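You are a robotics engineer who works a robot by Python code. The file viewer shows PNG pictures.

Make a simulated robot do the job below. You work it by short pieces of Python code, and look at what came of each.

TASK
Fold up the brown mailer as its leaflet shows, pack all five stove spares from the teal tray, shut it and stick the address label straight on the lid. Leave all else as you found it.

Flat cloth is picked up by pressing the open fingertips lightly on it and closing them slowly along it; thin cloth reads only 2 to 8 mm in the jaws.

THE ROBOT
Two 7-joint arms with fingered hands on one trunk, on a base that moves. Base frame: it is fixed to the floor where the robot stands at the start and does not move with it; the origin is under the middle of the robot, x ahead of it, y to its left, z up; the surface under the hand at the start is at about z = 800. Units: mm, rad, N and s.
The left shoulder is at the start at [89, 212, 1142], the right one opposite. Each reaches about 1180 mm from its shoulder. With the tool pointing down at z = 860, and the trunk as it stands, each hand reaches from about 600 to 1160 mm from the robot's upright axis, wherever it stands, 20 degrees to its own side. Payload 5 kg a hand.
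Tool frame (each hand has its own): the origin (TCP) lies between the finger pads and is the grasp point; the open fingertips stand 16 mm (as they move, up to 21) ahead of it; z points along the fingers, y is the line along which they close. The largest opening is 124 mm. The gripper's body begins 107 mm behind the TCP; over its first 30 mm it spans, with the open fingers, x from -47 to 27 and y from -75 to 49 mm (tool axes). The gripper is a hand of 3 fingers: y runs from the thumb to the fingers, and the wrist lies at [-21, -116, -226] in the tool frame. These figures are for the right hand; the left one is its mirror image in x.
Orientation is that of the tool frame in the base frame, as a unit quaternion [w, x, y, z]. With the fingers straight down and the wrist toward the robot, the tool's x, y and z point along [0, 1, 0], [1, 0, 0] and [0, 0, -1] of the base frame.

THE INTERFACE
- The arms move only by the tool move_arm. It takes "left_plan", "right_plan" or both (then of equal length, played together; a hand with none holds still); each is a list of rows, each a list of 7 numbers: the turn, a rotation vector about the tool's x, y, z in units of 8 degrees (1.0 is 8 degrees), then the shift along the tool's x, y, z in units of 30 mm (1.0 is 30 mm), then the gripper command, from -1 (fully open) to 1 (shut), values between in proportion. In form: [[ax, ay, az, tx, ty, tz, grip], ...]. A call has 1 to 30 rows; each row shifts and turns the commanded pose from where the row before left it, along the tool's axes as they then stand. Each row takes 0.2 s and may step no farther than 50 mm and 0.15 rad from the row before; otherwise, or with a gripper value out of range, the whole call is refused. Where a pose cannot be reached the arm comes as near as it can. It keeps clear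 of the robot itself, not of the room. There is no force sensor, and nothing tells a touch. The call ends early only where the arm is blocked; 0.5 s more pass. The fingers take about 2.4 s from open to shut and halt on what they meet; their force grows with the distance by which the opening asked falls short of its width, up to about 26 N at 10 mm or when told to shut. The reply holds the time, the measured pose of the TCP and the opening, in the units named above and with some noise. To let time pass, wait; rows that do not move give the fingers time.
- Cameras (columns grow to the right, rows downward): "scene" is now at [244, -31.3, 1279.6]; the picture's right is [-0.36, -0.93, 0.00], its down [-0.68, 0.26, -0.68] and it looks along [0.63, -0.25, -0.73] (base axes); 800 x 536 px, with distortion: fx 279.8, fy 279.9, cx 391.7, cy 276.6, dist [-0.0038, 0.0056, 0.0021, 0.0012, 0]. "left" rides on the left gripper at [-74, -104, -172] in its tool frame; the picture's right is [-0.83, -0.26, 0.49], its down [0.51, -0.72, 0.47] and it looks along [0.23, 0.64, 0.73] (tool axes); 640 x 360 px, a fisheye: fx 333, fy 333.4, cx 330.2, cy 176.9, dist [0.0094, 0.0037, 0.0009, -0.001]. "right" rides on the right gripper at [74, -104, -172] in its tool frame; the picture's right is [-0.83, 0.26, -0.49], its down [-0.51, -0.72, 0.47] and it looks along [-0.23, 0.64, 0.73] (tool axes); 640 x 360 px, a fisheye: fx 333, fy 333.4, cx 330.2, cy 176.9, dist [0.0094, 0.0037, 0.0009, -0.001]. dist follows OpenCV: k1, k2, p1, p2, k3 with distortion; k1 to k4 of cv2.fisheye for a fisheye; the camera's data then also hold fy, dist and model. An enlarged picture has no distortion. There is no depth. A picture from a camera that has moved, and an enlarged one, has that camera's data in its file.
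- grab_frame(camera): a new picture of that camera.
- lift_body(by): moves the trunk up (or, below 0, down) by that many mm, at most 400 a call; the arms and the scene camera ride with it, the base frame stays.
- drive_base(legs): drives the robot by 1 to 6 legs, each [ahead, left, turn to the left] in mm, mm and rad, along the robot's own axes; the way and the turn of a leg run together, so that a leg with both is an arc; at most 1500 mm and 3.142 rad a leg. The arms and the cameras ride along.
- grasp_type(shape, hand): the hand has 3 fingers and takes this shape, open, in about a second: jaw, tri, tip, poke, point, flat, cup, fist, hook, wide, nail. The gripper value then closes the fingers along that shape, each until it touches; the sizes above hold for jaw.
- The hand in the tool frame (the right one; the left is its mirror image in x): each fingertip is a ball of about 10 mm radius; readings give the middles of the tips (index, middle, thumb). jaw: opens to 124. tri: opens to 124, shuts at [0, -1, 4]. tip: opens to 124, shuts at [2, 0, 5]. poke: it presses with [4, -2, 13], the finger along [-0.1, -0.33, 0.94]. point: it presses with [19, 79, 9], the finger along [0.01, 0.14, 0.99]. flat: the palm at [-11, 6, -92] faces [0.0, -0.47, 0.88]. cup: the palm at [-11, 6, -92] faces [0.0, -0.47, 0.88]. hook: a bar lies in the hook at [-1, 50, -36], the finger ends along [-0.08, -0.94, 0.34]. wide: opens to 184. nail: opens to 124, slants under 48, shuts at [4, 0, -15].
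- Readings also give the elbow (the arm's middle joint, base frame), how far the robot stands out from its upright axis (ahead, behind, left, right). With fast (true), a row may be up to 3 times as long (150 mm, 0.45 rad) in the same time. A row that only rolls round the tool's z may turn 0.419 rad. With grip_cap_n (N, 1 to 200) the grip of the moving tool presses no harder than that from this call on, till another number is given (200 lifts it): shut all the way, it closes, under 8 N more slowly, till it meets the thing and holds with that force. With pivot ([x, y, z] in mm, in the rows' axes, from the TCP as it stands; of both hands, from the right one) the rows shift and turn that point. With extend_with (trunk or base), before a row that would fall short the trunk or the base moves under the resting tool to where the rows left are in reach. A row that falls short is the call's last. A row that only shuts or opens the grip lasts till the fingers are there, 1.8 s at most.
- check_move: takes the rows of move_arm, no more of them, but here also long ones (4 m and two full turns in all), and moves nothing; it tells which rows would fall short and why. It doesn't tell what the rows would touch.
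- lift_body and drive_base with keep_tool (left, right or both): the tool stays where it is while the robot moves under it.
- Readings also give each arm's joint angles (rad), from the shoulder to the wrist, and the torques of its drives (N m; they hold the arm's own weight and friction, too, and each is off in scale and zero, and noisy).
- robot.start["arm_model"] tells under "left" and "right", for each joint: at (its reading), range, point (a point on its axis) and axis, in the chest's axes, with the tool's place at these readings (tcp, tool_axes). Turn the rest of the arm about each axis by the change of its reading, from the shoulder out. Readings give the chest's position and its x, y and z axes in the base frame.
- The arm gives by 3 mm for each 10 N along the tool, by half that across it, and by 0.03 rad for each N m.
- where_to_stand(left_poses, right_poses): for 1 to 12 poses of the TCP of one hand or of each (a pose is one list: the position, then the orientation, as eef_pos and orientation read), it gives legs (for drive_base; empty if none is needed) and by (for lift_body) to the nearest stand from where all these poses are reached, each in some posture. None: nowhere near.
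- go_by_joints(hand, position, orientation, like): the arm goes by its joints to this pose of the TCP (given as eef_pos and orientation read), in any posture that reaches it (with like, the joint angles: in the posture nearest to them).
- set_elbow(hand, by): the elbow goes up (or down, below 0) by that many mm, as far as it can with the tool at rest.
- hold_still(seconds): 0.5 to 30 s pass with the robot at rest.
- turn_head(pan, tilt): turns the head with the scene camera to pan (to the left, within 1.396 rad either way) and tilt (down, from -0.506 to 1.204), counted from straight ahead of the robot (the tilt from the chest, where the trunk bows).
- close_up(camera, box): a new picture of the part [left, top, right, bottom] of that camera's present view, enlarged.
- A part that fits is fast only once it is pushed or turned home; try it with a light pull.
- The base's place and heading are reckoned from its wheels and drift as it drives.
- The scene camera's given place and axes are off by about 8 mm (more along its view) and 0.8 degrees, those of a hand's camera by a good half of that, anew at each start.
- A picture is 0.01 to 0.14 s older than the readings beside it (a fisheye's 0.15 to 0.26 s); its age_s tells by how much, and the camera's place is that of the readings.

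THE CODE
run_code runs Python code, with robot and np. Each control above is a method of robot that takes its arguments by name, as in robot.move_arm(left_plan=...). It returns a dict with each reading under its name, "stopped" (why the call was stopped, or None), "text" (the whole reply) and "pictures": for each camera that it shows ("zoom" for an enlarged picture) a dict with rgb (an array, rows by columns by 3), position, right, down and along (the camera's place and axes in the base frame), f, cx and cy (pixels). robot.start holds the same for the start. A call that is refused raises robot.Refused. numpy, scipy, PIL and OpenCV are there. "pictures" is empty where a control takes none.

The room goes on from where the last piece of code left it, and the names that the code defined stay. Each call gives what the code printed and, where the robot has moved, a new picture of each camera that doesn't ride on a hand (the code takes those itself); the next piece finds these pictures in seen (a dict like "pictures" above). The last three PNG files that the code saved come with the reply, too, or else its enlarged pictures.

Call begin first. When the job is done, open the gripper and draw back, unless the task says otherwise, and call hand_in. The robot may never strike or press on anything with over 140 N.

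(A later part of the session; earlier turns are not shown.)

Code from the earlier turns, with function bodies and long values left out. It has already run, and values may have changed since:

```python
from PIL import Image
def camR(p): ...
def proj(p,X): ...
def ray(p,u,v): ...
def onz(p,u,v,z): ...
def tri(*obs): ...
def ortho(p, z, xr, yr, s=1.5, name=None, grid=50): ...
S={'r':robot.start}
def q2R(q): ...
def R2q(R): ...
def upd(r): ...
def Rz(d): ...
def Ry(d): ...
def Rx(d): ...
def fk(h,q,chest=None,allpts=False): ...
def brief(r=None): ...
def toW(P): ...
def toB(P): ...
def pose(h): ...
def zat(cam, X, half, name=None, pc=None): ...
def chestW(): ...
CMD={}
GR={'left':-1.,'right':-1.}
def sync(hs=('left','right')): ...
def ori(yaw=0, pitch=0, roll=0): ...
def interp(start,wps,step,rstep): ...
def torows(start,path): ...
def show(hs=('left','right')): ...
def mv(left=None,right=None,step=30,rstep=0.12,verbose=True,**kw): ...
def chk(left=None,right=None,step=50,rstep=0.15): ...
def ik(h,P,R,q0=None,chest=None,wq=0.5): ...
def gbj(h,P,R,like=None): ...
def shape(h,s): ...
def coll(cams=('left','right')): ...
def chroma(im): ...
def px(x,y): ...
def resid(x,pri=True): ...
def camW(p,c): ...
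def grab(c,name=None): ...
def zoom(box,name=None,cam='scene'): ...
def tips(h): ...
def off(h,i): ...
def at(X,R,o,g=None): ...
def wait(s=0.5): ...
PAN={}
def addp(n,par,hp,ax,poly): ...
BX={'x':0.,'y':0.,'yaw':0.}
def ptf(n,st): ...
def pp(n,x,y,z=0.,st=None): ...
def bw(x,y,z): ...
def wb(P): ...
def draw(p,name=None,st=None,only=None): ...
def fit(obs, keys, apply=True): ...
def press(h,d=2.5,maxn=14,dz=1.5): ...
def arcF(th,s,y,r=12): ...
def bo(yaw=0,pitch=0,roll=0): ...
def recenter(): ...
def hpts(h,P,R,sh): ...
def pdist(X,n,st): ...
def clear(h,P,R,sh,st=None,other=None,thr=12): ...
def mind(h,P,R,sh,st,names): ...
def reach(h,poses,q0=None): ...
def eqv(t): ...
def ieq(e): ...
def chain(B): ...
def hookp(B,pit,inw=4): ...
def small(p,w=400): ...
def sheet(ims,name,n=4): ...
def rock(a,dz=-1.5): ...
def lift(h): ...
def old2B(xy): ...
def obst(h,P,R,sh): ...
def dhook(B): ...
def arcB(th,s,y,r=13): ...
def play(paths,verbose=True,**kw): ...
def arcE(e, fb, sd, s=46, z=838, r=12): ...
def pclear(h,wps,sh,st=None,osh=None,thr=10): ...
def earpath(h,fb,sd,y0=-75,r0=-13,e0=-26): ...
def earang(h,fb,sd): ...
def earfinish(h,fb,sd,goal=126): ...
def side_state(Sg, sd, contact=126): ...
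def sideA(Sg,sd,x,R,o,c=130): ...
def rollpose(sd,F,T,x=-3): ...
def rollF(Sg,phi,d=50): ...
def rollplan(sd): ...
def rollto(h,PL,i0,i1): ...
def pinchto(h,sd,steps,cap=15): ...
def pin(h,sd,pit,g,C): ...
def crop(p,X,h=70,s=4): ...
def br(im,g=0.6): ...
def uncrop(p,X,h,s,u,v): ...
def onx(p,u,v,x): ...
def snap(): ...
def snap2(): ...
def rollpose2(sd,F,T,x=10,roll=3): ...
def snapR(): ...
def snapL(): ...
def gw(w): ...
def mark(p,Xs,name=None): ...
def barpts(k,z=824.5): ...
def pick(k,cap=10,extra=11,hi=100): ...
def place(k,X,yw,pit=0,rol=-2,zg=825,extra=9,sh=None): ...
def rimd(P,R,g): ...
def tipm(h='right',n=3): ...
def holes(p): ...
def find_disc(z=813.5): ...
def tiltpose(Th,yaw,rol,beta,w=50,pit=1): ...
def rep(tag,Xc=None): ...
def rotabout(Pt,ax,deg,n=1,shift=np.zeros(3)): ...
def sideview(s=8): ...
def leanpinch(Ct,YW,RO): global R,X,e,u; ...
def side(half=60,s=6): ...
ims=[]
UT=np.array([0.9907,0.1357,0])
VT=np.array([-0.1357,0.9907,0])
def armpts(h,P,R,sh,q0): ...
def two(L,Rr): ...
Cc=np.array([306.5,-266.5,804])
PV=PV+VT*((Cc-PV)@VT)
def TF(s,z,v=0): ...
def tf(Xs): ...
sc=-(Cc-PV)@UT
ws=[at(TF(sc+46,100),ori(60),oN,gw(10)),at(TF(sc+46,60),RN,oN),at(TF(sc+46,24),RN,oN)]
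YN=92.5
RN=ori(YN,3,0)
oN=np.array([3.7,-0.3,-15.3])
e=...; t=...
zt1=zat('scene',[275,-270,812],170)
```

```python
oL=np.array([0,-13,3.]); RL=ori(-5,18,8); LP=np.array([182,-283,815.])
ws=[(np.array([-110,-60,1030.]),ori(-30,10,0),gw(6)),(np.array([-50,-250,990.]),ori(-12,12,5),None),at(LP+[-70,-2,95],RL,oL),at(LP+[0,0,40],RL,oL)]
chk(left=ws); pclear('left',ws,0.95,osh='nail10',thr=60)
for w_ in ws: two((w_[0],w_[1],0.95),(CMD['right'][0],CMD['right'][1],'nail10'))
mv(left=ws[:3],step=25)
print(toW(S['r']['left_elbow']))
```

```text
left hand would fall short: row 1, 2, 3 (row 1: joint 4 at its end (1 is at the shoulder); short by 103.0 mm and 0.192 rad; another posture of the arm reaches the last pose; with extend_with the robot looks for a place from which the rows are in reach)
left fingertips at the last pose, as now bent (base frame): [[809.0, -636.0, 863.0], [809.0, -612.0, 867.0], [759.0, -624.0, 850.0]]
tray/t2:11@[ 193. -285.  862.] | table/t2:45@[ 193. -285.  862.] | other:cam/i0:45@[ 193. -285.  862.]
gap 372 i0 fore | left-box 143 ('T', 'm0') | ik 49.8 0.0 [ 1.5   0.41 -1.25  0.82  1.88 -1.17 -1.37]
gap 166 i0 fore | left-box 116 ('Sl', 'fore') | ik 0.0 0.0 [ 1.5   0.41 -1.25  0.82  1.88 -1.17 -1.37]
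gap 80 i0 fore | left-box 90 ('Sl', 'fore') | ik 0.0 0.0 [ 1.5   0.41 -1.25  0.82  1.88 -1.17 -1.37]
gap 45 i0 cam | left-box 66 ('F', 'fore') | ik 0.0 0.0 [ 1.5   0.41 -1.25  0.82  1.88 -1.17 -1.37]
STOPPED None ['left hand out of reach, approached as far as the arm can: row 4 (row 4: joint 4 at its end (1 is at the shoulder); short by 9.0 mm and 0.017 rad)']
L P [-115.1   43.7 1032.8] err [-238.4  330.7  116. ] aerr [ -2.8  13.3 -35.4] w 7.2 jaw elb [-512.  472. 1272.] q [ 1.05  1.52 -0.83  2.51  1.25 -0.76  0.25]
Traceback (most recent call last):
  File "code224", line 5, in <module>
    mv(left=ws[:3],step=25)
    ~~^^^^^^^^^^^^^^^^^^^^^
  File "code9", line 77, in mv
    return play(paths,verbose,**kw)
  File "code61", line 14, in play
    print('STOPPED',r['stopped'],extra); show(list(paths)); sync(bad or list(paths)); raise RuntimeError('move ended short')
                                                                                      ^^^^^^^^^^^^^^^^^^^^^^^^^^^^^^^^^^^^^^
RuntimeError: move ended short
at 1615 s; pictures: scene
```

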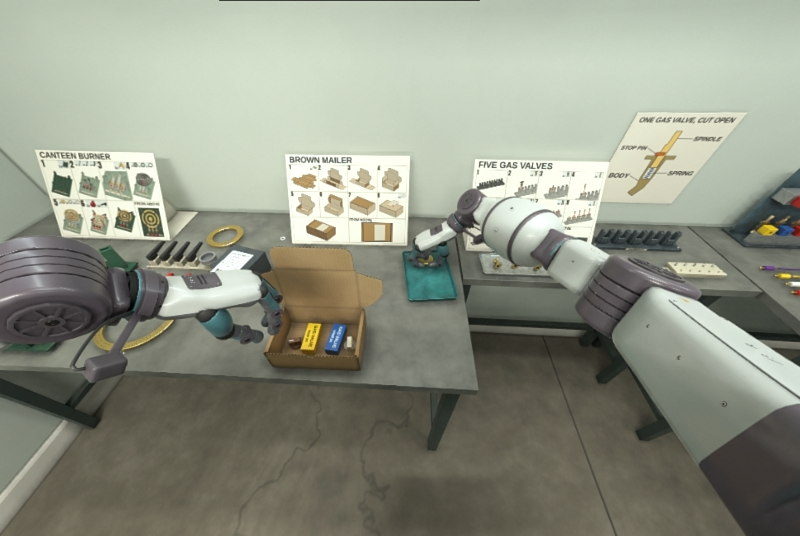

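```python
ws=[(np.array([-75,20,975.]),ori(-55,0,-5),gw(6)),(np.array([-45,-130,955.]),ori(-48,2,-5),None),(np.array([-5,-265,940.]),ori(-28,10,0),None),at(LP+[-70,-2,95],RL,oL),at(LP+[0,0,40],RL,oL)]
t_=chk(left=ws); m=pclear('left',ws,0.95,osh='nail10',thr=80)
for w_ in ws: two((w_[0],w_[1],0.95),(CMD['right'][0],CMD['right'][1],'nail10'))
if 'every row' in t_:
    mv(left=ws[:4],step=25); print(toW(S['r']['left_elbow']))
```

```text
every row is in reach
left fingertips at the last pose, as now bent (base frame): [[798.0, -636.0, 863.0], [798.0, -611.0, 866.0], [772.0, -626.0, 858.0]]
tray/t2:11@[ 193. -285.  862.] | table/t2:45@[ 193. -285.  862.] | other:cam/i0:45@[ 193. -285.  862.] | Dr/m0:66@[ -37. -157.  952.] | Ur/m2:70@[ -48. -116.  957.] | Sr/m2:70@[ -48. -116.  957.] | Ir/m2:71@[ -48. -116.  957.] | F/t2:73@[ -48. -116.  957.] | eFr/t2:75@[ -48. -116.  957.] | lid/m0:79@[-53. -89. 960.] | T/palm:80@[-53. -89. 960.]
gap 389 m0 i0 | left-box 89 ('F', 'm2') | ik 0.0 0.0 [ 1.5   0.41 -1.25  0.82  1.88 -1.17 -1.37]
gap 278 i0 fore | left-box 70 ('Dr', 'm0') | ik 0.0 0.0 [ 1.5   0.41 -1.25  0.82  1.88 -1.17 -1.37]
gap 146 i0 fore | left-box 113 ('Dr', 'm1') | ik 0.0 0.0 [ 1.5   0.41 -1.25  0.82  1.88 -1.17 -1.37]
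gap 80 i0 fore | left-box 89 ('Sl', 'fore') | ik 0.0 0.0 [ 1.5   0.41 -1.25  0.82  1.88 -1.17 -1.37]
gap 45 i0 cam | left-box 71 ('F', 'fore') | ik 0.0 0.0 [ 1.5   0.41 -1.25  0.82  1.88 -1.17 -1.37]
L P [ 127.  -285.7  921.8] err [3.7 1.2 5. ] aerr [ 0.  -0.2  0.2] w 7.3 jaw elb [-193.  127.  974.] q [ 1.16  0.29 -1.17  1.95 -0.04 -1.56  0.98]
[-192.53  126.91  973.7 ]
at 1620 s; pictures: scene
```

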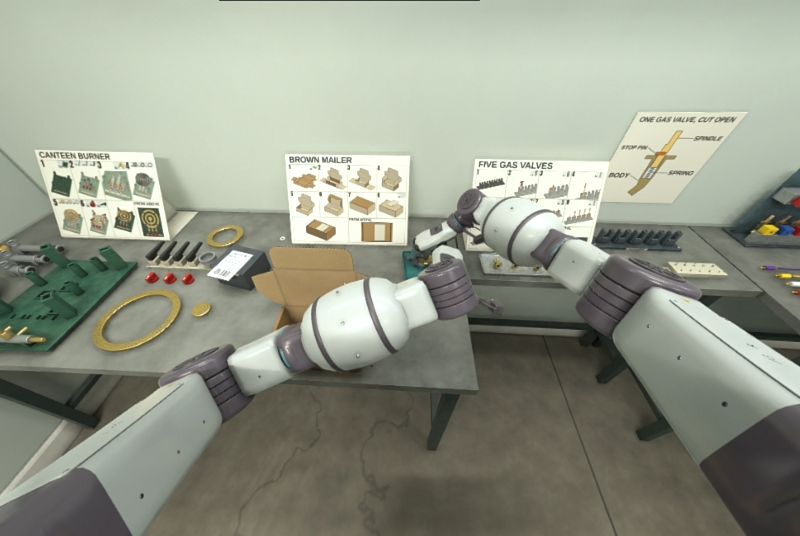

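```python
r=upd(robot.set_elbow(hand='left',by=70)); print(r['stopped'],toW(r['left_elbow']),r['left_joint angles'])
def realgap():
    out={}
    for h,sh in(('left',GR['left']),('right','nail10')):
        P,R=pose(h); out[h]=armpts(h,P,R,sh,S['r'][h+'_joint angles'])
    A,ra,na=out['left'][:3]; B,rb,nb=out['right'][:3]
    D=np.linalg.norm(A[:,None]-B[None],axis=2)-ra[:,None]-rb[None]; i,j=np.unravel_index(D.argmin(),D.shape)
    bx=min(((pdist(A,n,BX)-ra).min(),n,na[(pdist(A,n,BX)-ra).argmin()]) for n in PAN if not n.startswith('slot'))
    print('gap',round(D[i,j]),na[i],nb[j],'| left-box',round(bx[0]),bx[1:],toW(S['r']['left_elbow']).round())
realgap()
mv(left=at(LP+[-20,0,55],RL,oL),step=15); realgap()
mv(left=at(LP+[0,0,22],RL,oL),step=10); wait(.5); realgap(); print(tips('left').round(1).tolist())
Image.fromarray(zat('left',LP,90)['rgb']).save('a.png')
```

```text
None [-152.14  155.61 1038.2 ] [1.337, 0.344, -1.367, 1.951, 0.07, -1.552, 1.171]
gap 79 i0 fore | left-box 118 ('Sl', 'fore') [-152.  156. 1038.]
L P [ 175.1 -283.5  879.3] err [1.7 1.5 2.5] aerr [ 0.  -0.2  0.1] w 7.3 jaw elb [-150.  146. 1034.] q [ 1.33  0.32 -1.37  1.8   0.06 -1.42  1.17]
gap 55 i0 cam | left-box 90 ('Dr', 'fore') [-150.  146. 1034.]
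L P [ 195.1 -285.   845.9] err [ 1.8 -0.1  2.1] aerr [ 0.  -0.2  0.1] w 7.3 jaw elb [-155.  139. 1025.] q [ 1.31  0.31 -1.39  1.71  0.03 -1.34  1.18]
gap 47 i0 cam | left-box 65 ('Dr', 'fore') [-155.  139. 1025.]
[[207.7, -294.8, 844.9], [210.3, -270.0, 848.2], [182.7, -282.9, 839.3]]
at 1625 s; pictures: scene, a.png
```

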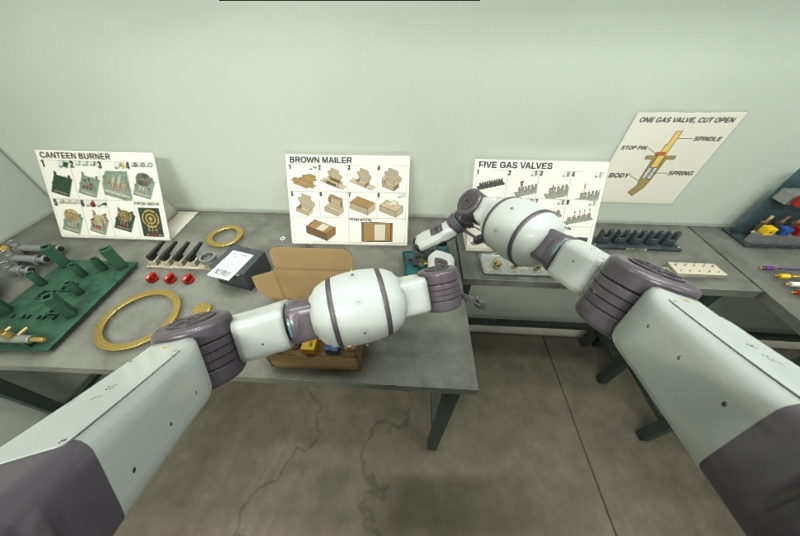

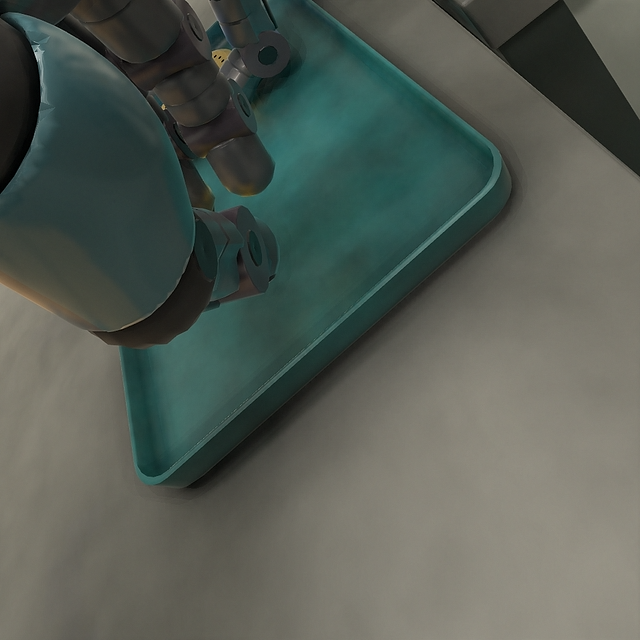

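```python
mv(left=at(LP+[0,0,3],RL,oL),step=5); print(tips('left').round(1).tolist())
press('left',5.0,maxn=10); realgap(); print(S['r']['left_fingertips'],S['r']['left_joint torques'])
t=tipm(); print(tf(t[[0,2]]).tolist())
Image.fromarray(zat('left',LP,90)['rgb']).save('a.png'); Image.fromarray(zat('scene',TF(40,10),70)['rgb']).save('b.png')
```

```text
L P [ 195.3 -284.8  826. ] err [2.  0.1 1.2] aerr [-0.1 -0.3  0.2] w 7.3 jaw elb [-160.  132. 1018.] q [ 1.29  0.3  -1.4   1.68  0.01 -1.31  1.19]
[[208.0, -294.7, 824.5], [210.7, -269.9, 827.8], [183.0, -282.8, 818.9]]
press left cmd [ 193.31 -284.95  818.8 ] e 5.7 tips [[207.8, -293.9, 823.0], [210.5, -269.2, 826.3], [184.8, -282.3, 817.9]]
gap 51 m0 palm | left-box 58 ('Dr', 'fore') [-160.  134. 1017.]
[[-8.9, 12.7, 4.5], [16.2, 13.2, 4.8], [-0.1, -12.0, 3.0]] [47.61, -5.44, 12.57, 5.22, -1.16, 0.59, 0.14]
[[70.9, 15.7, 10.3], [71.7, -14.7, 12.2]]
at 1630 s; pictures: scene, a.png, b.png
```

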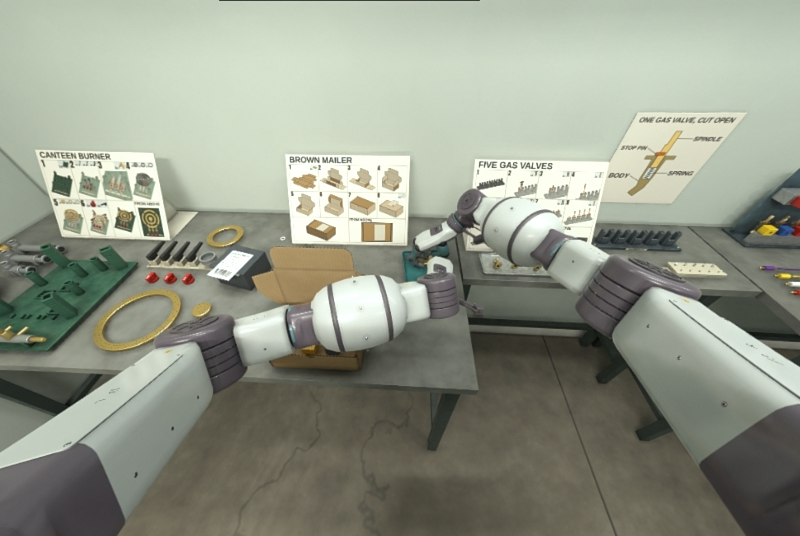

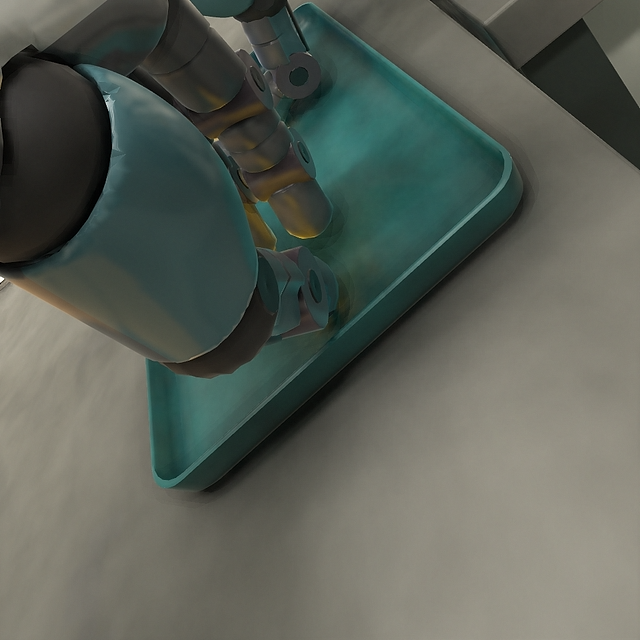

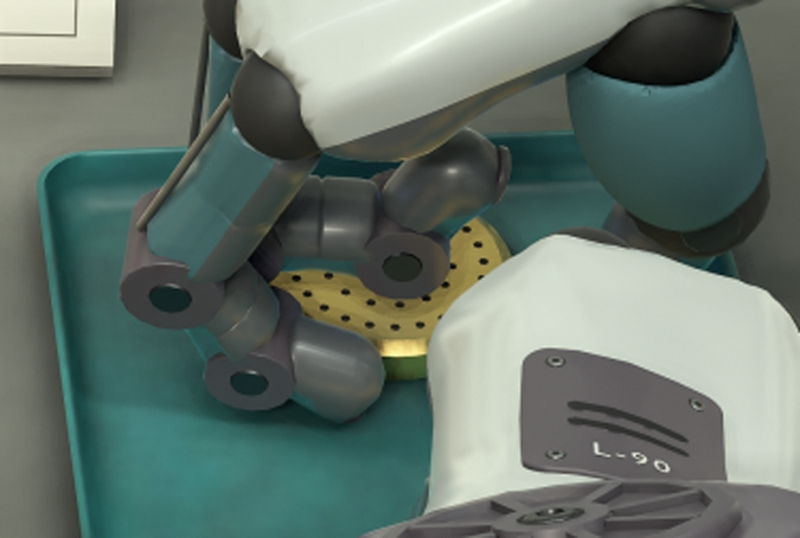

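```python
def fstep(s_,z_,ro=0,step=2,n=2,pic=False):
    Rr=ori(YN,3,ro); mv(right=at(TF(s_,z_)-e,Rr,oN),step=step,rstep=0.04,verbose=False); t=tipm(n=n); a=tf(t[[0,2]])
    print((s_,z_,ro),a.tolist(),'mid err s,z',round(a[:,0].mean()-s_,1),round(a[:,2].mean()-z_,1),'off',off('right',0),off('right',2))
    if pic: ims.append(zat('scene',TF(35,15),65)['rgb'])
ims=[]
for s_ in (68,65,63,61,59): fstep(s_,9.2,pic=s_ in(65,59))
sheet(ims,'a.png',2)
```

```text
(68, 9.2, 0) [[67.9, 14.4, 11.5], [68.5, -15.7, 12.2]] mid err s,z 0.2 2.7 off [  5.1  14.4 -13.8] [  2.8 -16.7 -16. ]
(65, 9.2, 0) [[65.2, 14.8, 10.0], [65.8, -16.5, 10.8]] mid err s,z 0.5 1.2 off [  5.1  14.4 -13.8] [  2.8 -16.7 -16. ]
(63, 9.2, 0) [[63.5, 16.1, 11.4], [63.7, -15.8, 10.2]] mid err s,z 0.6 1.6 off [  5.4  15.8 -15.7] [  2.8 -16.  -16. ]
(61, 9.2, 0) [[62.2, 16.9, 10.1], [62.7, -13.8, 11.6]] mid err s,z 1.5 1.7 off [  5.   15.  -13.8] [  2.8 -15.4 -16.8]
(59, 9.2, 0) [[60.6, 16.3, 9.9], [61.0, -14.8, 10.6]] mid err s,z 1.8 1.1 off [  5.3  14.9 -13.9] [  2.9 -16.  -16.1]
at 1639 s; pictures: scene, a.png
```

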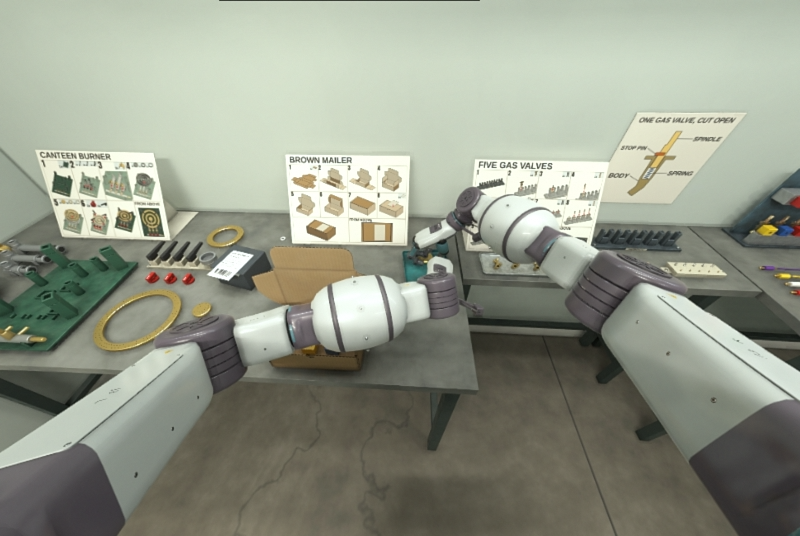

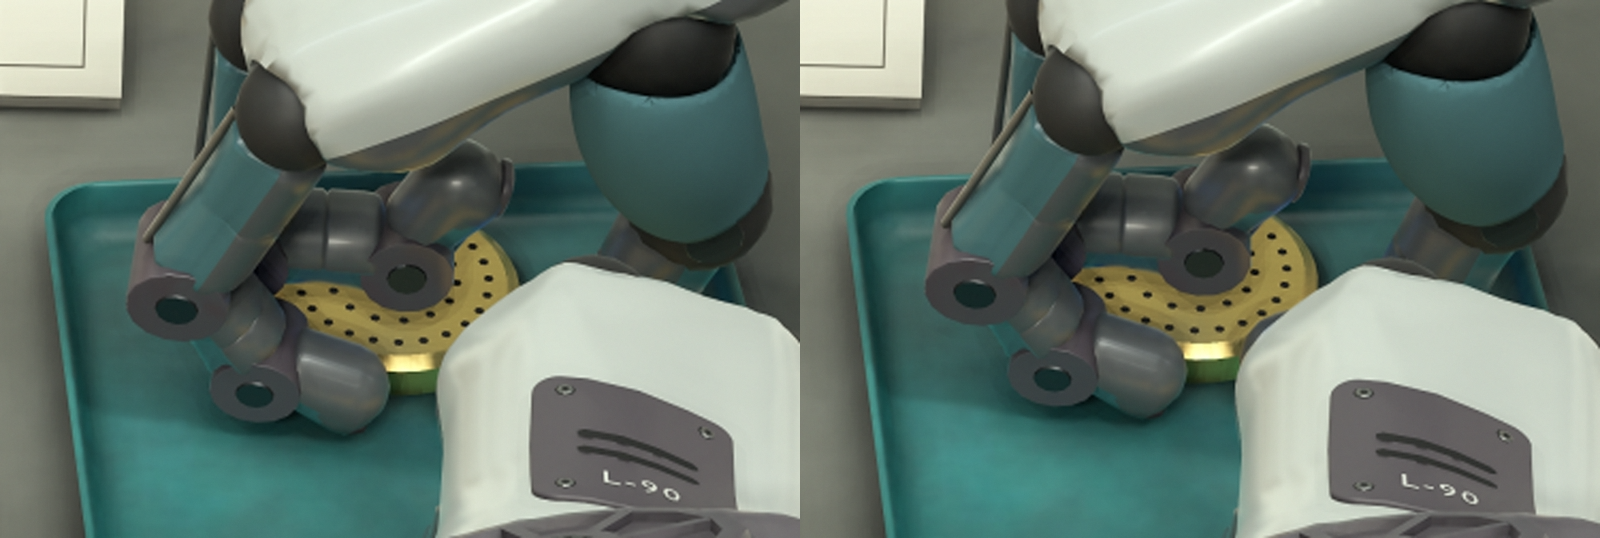

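```python
ims=[]
fstep(58.3,9.2,0,pic=False)
fstep(58.3,11,-10,pic=True); fstep(58,14,-20,pic=True); fstep(57.2,19,-26,pic=True); realgap()
ims.append(zat('right',TF(45,15),60)['rgb'][50:590])
sheet(ims,'a.png',2)
```

```text
(58.3, 9.2, 0) [[59.6, 17.6, 10.3], [60.4, -14.8, 10.4]] mid err s,z 1.7 1.2 off [  5.1  16.3 -14.5] [  2.9 -16.  -16.1]
(58.3, 11, -10) [[59.1, 15.9, 11.3], [59.8, -15.6, 12.2]] mid err s,z 1.2 0.8 off [  5.2  15.4 -14.1] [  2.9 -16.  -16.1]
(58, 14, -20) [[59.1, 15.9, 13.1], [60.6, -15.7, 14.6]] mid err s,z 1.9 -0.2 off [  5.2  15.4 -14.1] [  2.8 -16.  -17. ]
(57.2, 19, -26) [[56.4, 17.4, 17.3], [56.6, -14.3, 18.6]] mid err s,z -0.7 -1.0 off [  5.2  15.4 -14.1] [  1.1 -16.4 -15.7]
gap 21 m0 palm | left-box 57 ('Dr', 'fore') [-158.  135. 1020.]
at 1648 s; pictures: scene, a.png
```

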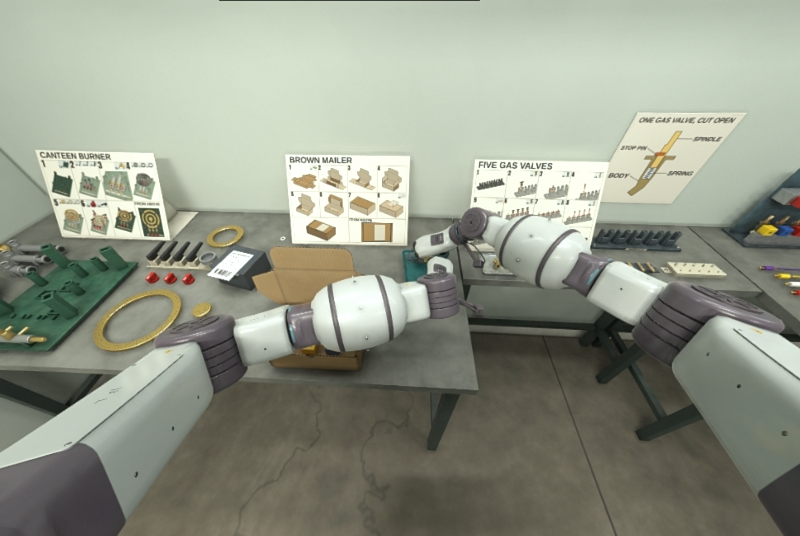

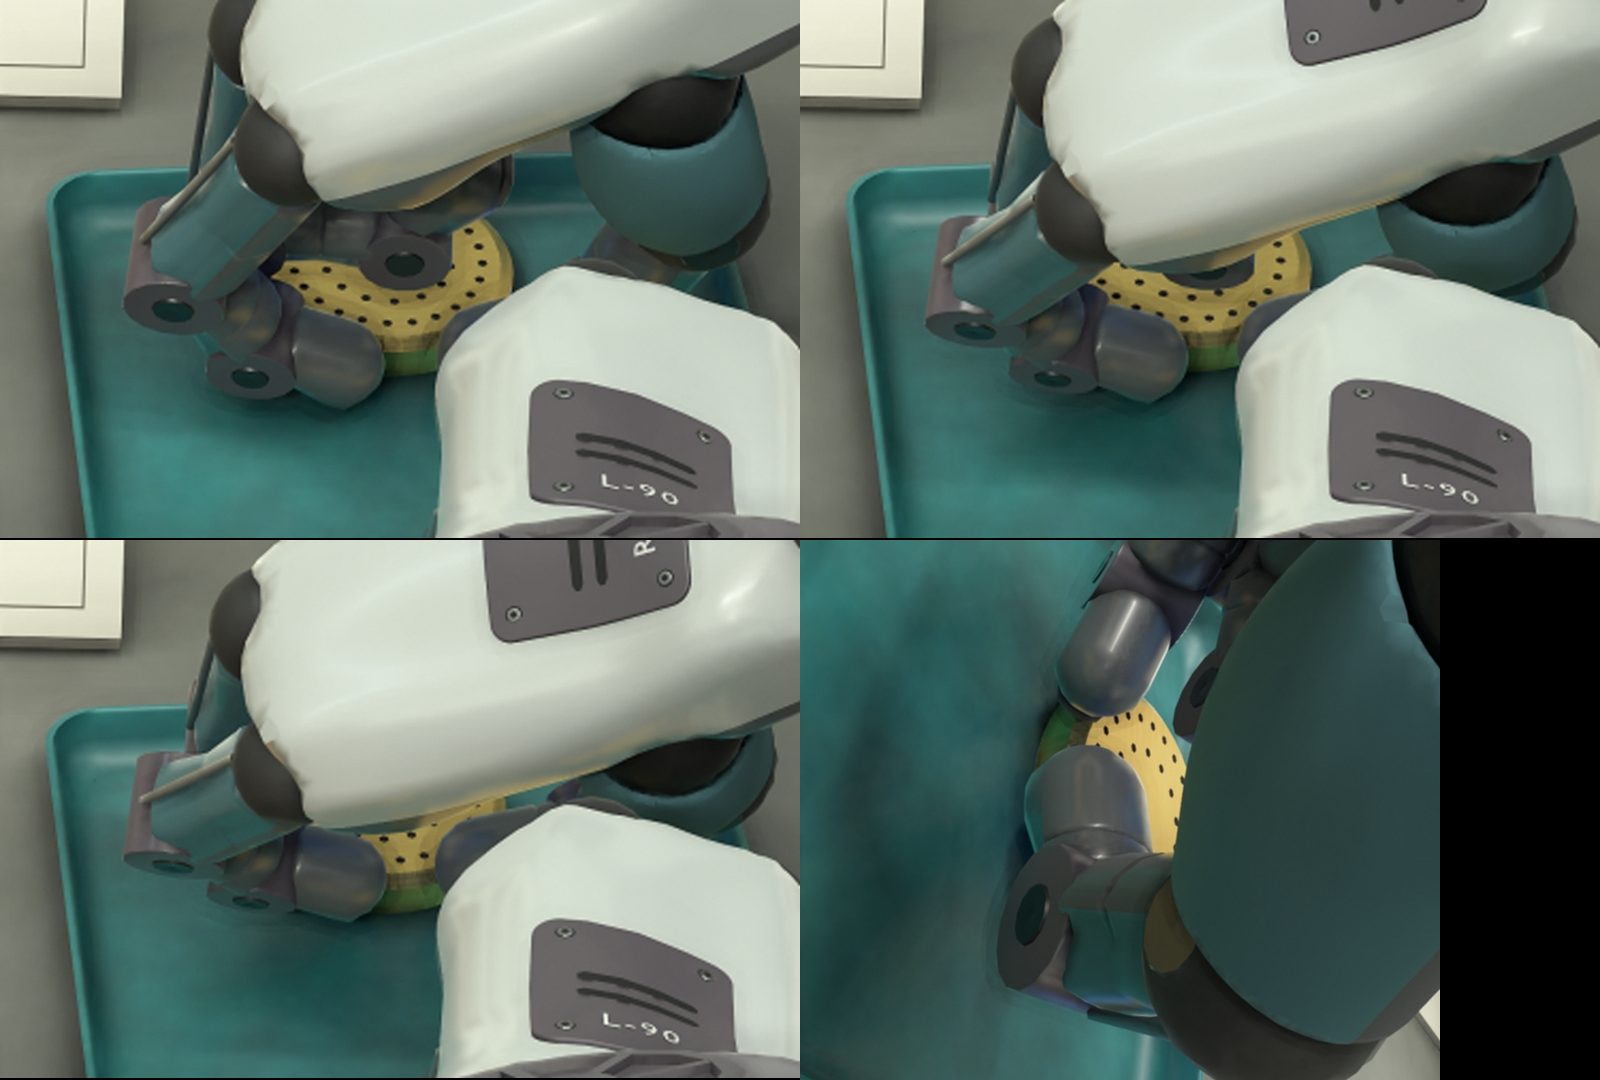

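```python
mv(right=[at(TF(66,30)-e,ori(YN,3,-20),oN),at(TF(70,70)-e,ori(YN-15,3,0),oN),(np.array([300,-340,900.]),ori(60,0,0),None)],step=8,rstep=0.08,verbose=False); wait(.6); realgap()
zt1=zat('scene',[275,-270,812],170); o1=ortho(zt1,816,(130,410),(-380,-160),3)
pr=zat('right',TF(28,5),90); o2=ortho(pr,816,(130,410),(-380,-160),3); sheet([o1,o2],'a.png',2); Image.fromarray(pr['rgb']).save('b.png')
print(tips('left').round(1).tolist(),pose('left')[0]-CMD['left'][0])
Image.fromarray(zat('left',LP,60)['rgb']).save('c.png')
```

```text
gap 72 m0 i1 | left-box 57 ('Dr', 'fore') [-157.  138. 1020.]
[[208.9, -293.1, 824.2], [211.6, -268.4, 827.5], [183.6, -281.2, 818.6]] [2.91 1.68 6.9 ]
at 1654 s; pictures: scene, a.png, b.png, c.png
```

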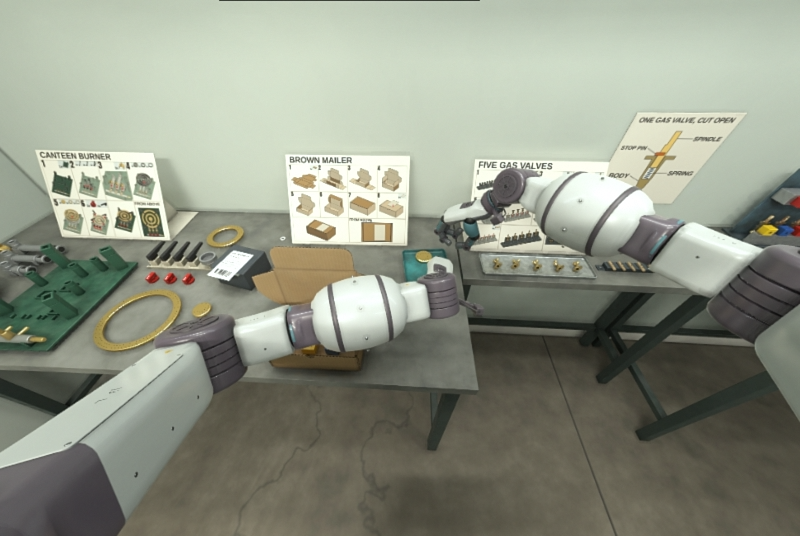

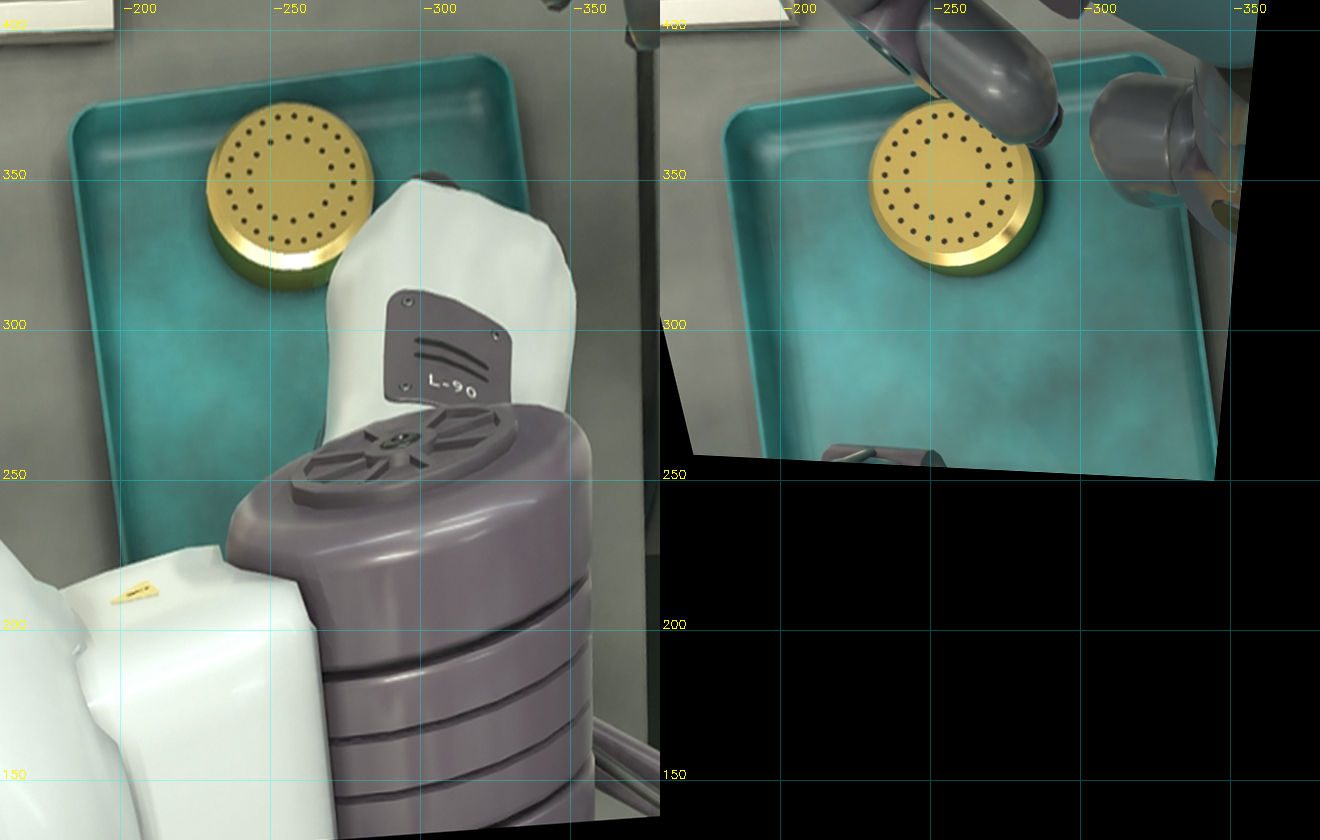

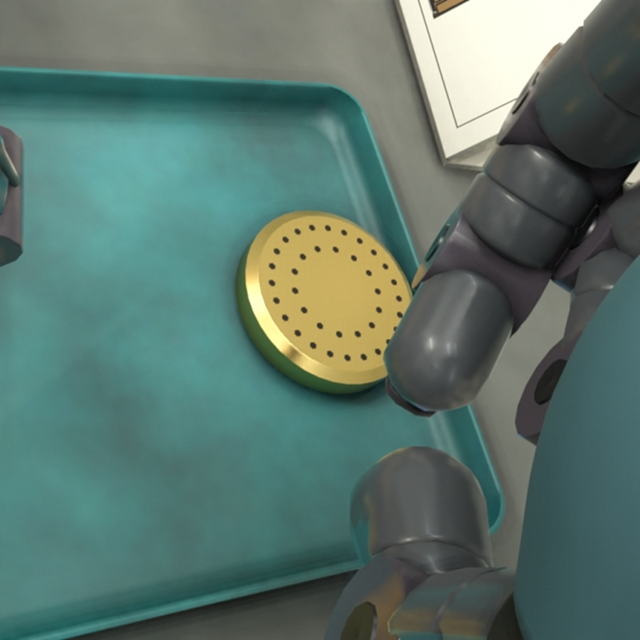

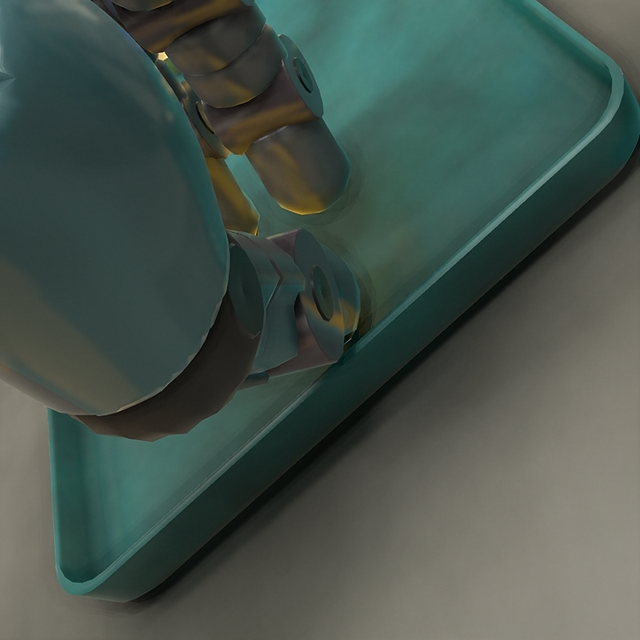

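```python
P,R=CMD['left']; mv(left=(P+[0,0,32],R),step=6,verbose=False)
RL2=ori(7.8,7,1); oL2=np.array([3,0,4.]); LP2=np.array([167,-282,814.])
w_=at(LP2,RL2,oL2,gw(34)); two((w_[0],w_[1],0.9),(CMD['right'][0],CMD['right'][1],'nail10'))
w2=at(TF(55,30),ori(YN,3,-15),oN); two((w_[0],w_[1],0.9),(w2[0],w2[1],'nail10'))
mv(left=at(LP2+[0,0,28],RL2,oL2,gw(34)),step=8,rstep=0.06); wait(.6); realgap()
t=tipm('left'); eL=((t[0]+t[1])/2+t[2])/2-(LP2+[0,0,28]); print(t.round(1).tolist(),eL.round(1))
Image.fromarray(zat('left',LP2,70)['rgb']).save('c.png')
```

```text
gap 82 i0 t2 | left-box 65 ('Dr', 'fore') | ik 0.0 0.0 [ 1.6   0.73 -1.36  1.33  1.62 -0.89 -0.5 ]
gap 62 m0 palm | left-box 65 ('Dr', 'fore') | ik 0.0 0.0 [ 1.47  0.52 -1.25  1.06  1.77 -0.93 -1.36]
L P [ 170.1 -285.1  847.8] err [3.2 0.1 1.9] aerr [ 0.  -0.4 -0.1] w 31.2 jaw elb [-156.  112. 1008.] q [ 1.27  0.26 -1.27  1.7   0.18 -1.54  1.28]
gap 81 i0 t1 | left-box 73 ('Dr', 'fore') [-156.  112. 1008.]
[[197.6, -290.8, 846.0], [194.0, -265.3, 846.4], [143.3, -288.9, 840.0]] [ 2.6 -1.5  1.1]
at 1659 s; pictures: scene, c.png
```

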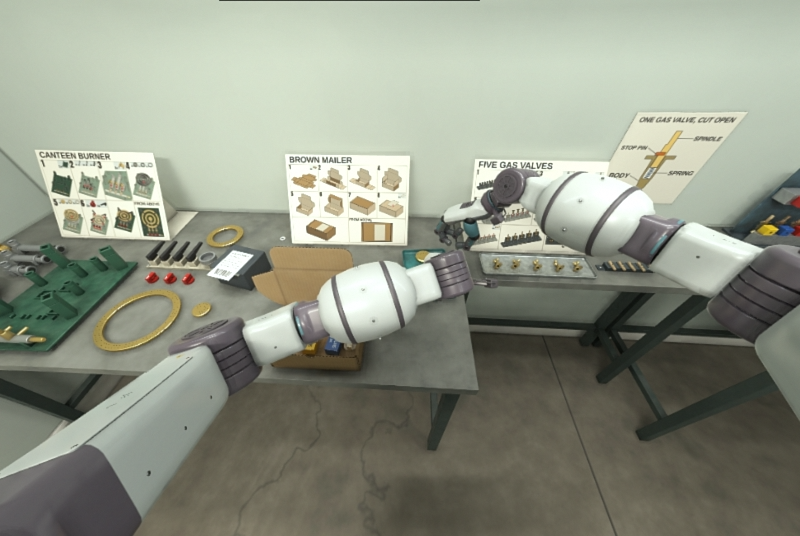

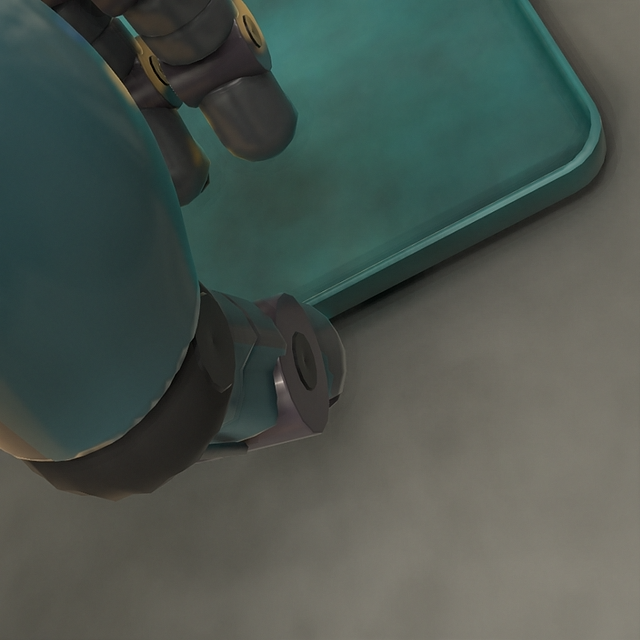

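```python
RL2=ori(7.8,10,4)
mv(left=at(LP2-eL+[0,0,8],RL2,oL2,gw(26)),step=5,verbose=False); print(tipm('left',2).round(1).tolist())
for dz in (4,2,0.5):
    mv(left=at(LP2-eL+[0,0,dz],RL2,oL2),step=3,verbose=False); print(dz,tipm('left',2).round(1).tolist(),(pose('left')[0]-CMD['left'][0]).round(1))
mv(left=(None,None,1.0),verbose=False,grip_cap_n=16); wait(.8)
print(S['r']['left_gripper_width'],tipm('left',2).round(1).tolist(),(pose('left')[0]-CMD['left'][0]).round(1))
zt1=zat('scene',[275,-270,812],170); o1=ortho(zt1,816,(130,410),(-380,-160),3)
pr=zat('right',TF(28,5),90); o2=ortho(pr,816,(130,410),(-380,-160),3); sheet([o1,o2],'a.png',2)
Image.fromarray(zat('left',LP2,60)['rgb']).save('c.png'); realgap()
```

```text
[[189.0, -287.8, 825.8], [186.0, -263.1, 827.5], [142.0, -285.7, 818.7]]
4 [[190.7, -288.5, 821.9], [187.8, -263.8, 823.6], [143.7, -286.4, 814.8]] [2.1 0.7 2.4]
2 [[190.6, -287.9, 819.9], [187.6, -263.2, 821.6], [143.6, -285.8, 812.8]] [1.9 1.2 2.4]
0.5 [[190.2, -289.0, 819.5], [187.3, -264.3, 821.3], [143.4, -286.8, 812.6]] [1.6 0.1 3.6]
0.9 [[175.1, -291.4, 816.0], [171.4, -266.2, 818.3], [156.8, -284.4, 814.8]] [2.2 0.8 2.9]
gap 85 i0 t2 | left-box 72 ('Dr', 'fore') [-160.  109. 1000.]
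at 1670 s; pictures: scene, a.png, c.png
```

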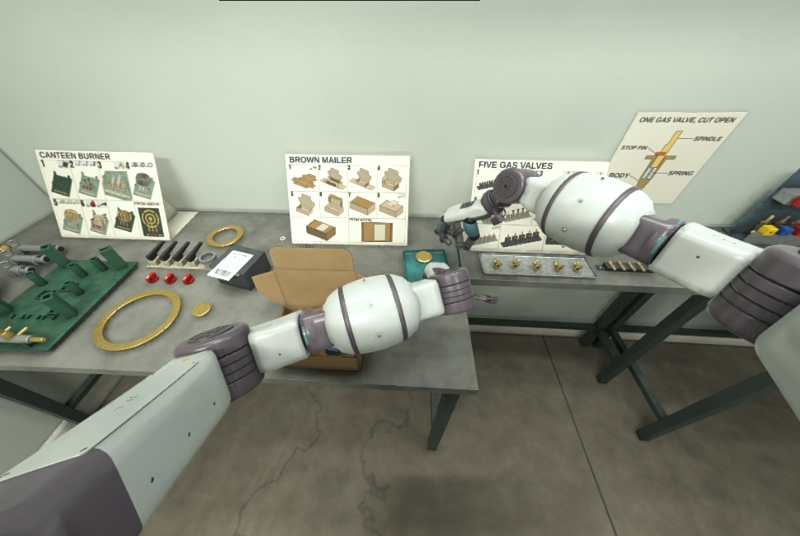

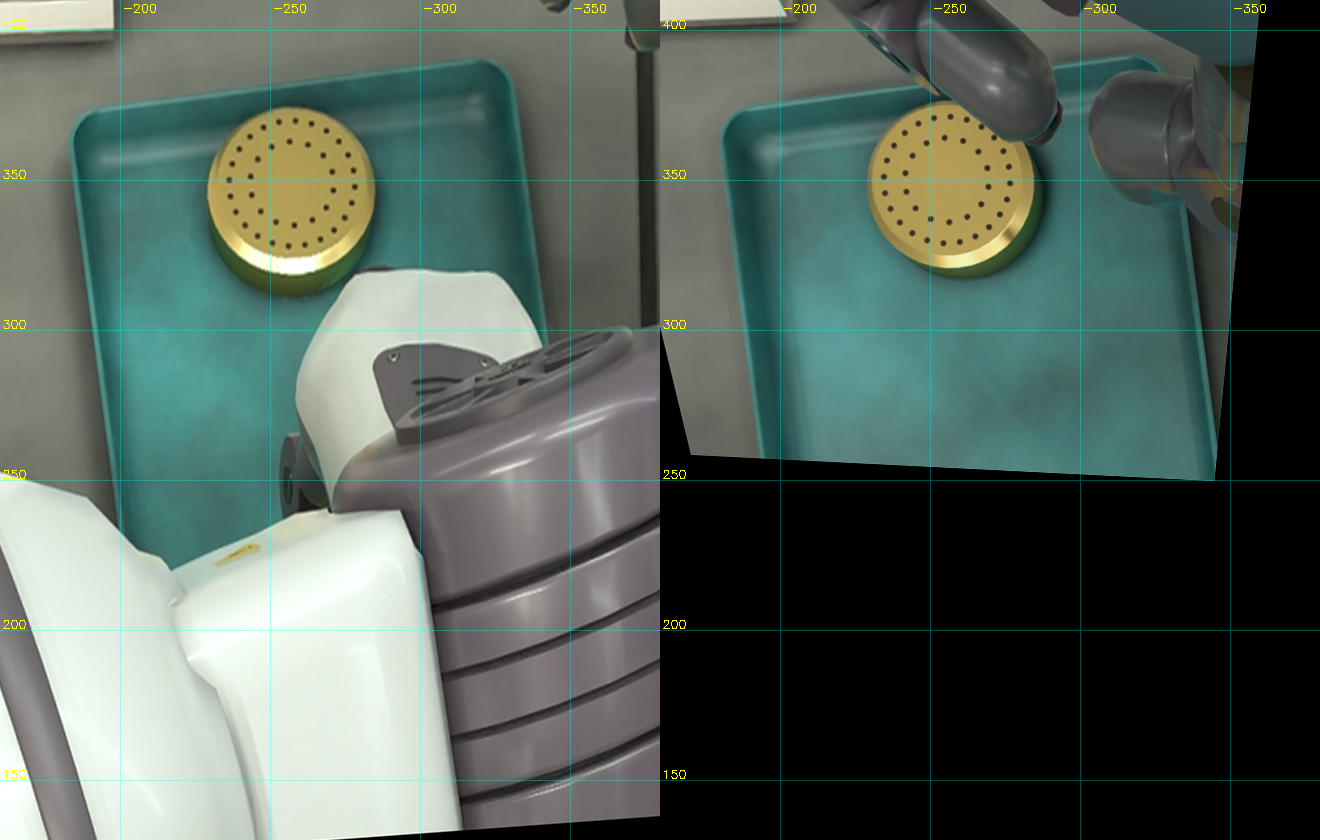

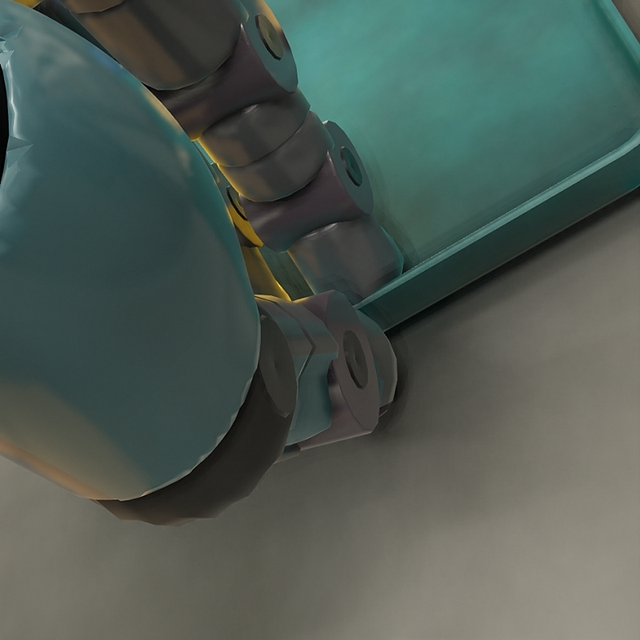

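```python
PV=np.array([349.8,-256.8,804.])+28.1*UT
mv(right=[at(TF(74,70)-e,ori(YN-15,3,0),oN),at(TF(72,30)-e,RN,oN),at(TF(72,15)-e,RN,oN)],step=10,rstep=0.08,verbose=False); wait(.5)
t=tipm(); e=e+(t[0]+t[2])/2-TF(72,15); print(e.round(1),tf(t[[0,2]]).tolist()); realgap()
def fstep(s_,z_,ro=0,step=2,n=2,pic=False):
    Rr=ori(YN,3,ro); mv(right=at(TF(s_,z_)-e,Rr,oN),step=step,rstep=0.04,verbose=False)
    T=[];L=[]
    for i in range(n): wait(.5); T.append(tips('right')); L.append(tips('left')[:,0].mean())
    a=tf(np.mean(T,0)[[0,2]])
    print((s_,z_,ro),a.tolist(),'err s,z',round(a[:,0].mean()-s_,1),round(a[:,2].mean()-z_,1),'left x',round(np.mean(L),1),'tq',np.round(S['r']['right_joint torques'],1).tolist())
    if pic: ims.append(zat('scene',TF(35,20),65)['rgb'])
ims=[]
for s_ in (68,64,62,60,58,56.5): fstep(s_,8.8,pic=s_ in(64,56.5))
sheet(ims,'a.png',2)
```

```text
[ 0.3  0.5 -1.4] [[71.2, 17.1, 12.9], [70.2, -15.8, 13.5]]
gap 70 i0 cam | left-box 72 ('Dr', 'fore') [-164.  109. 1004.]
(68, 8.8, 0) [[69.8, 13.9, 10.6], [70.5, -17.1, 12.1]] err s,z 2.2 2.5 left x 167.9 tq [50.1, 3.6, 11.1, 6.3, 1.3, 0.3, 0.2]
(64, 8.8, 0) [[65.0, 15.4, 10.4], [64.5, -15.8, 11.7]] err s,z 0.8 2.2 left x 167.9 tq [49.9, 3.3, 10.2, 5.5, 1.2, 0.3, 0.1]
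(62, 8.8, 0) [[63.9, 14.7, 10.6], [64.3, -16.0, 11.5]] err s,z 2.1 2.2 left x 167.9 tq [50.2, 2.7, 9.9, 6.6, 1.2, 0.6, 0.2]
(60, 8.8, 0) [[60.5, 17.0, 8.3], [62.0, -15.2, 9.8]] err s,z 1.2 0.2 left x 168.0 tq [50.5, 2.1, 10.5, 5.8, 1.3, 0.4, 0.1]
(58, 8.8, 0) [[59.4, 14.2, 10.0], [59.9, -16.8, 10.8]] err s,z 1.6 1.6 left x 168.3 tq [51.5, 2.6, 10.6, 6.3, 1.1, 1.3, 0.0]
(56.5, 8.8, 0) [[58.6, 15.0, 10.3], [59.6, -16.9, 11.0]] err s,z 2.6 1.8 left x 169.4 tq [52.2, 2.2, 10.4, 5.2, 1.0, 1.5, -0.1]
at 1686 s; pictures: scene, a.png
```

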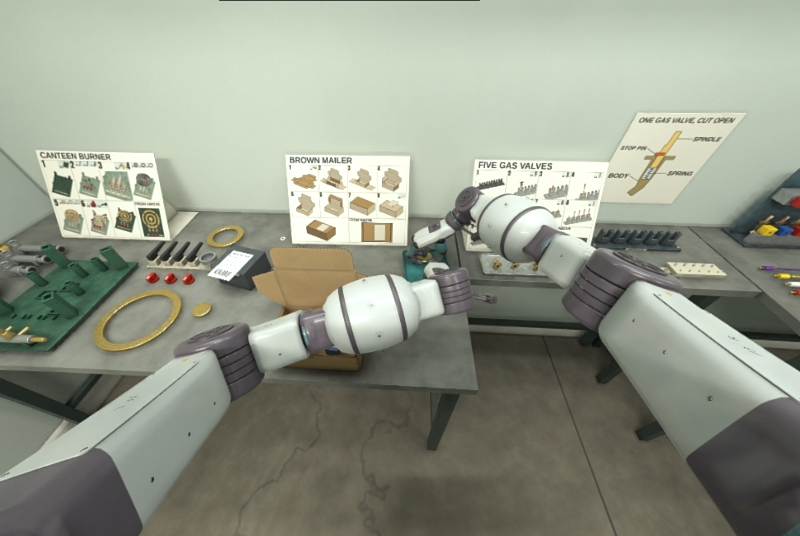

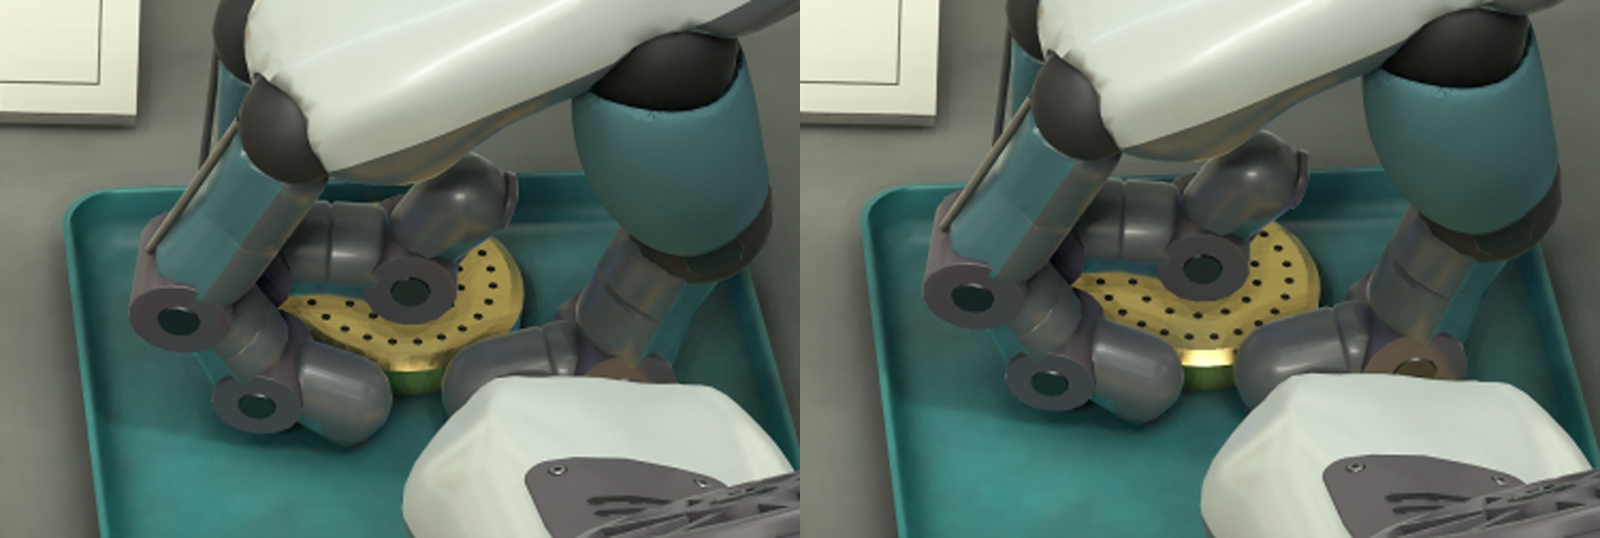

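```python
ims=[]
fstep(54.5,8.8,n=1)
mv(right=[at(TF(s_,z_)-e,RN,oN) for s_,z_ in((54.3,11),(54,13),(53.5,15),(53,17),(52.3,19))],step=2.5,verbose=False)
fstep(51.6,21,n=1,pic=True)
ims.append(zat('right',TF(45,15),60)['rgb'][50:590])
sheet(ims,'a.png',2)
```

```text
(54.5, 8.8, 0) [[55.7, 15.5, 11.0], [56.9, -16.3, 11.7]] err s,z 1.8 2.5 left x 170.7 tq [53.8, 2.6, 11.3, 5.3, 1.0, 2.1, -0.1]
(51.6, 21, 0) [[55.0, 14.9, 19.1], [56.2, -16.9, 19.8]] err s,z 4.0 -1.5 left x 171.4 tq [56.2, 2.6, 12.3, 5.5, 1.2, 2.1, -0.1]
at 1690 s; pictures: scene, a.png
```

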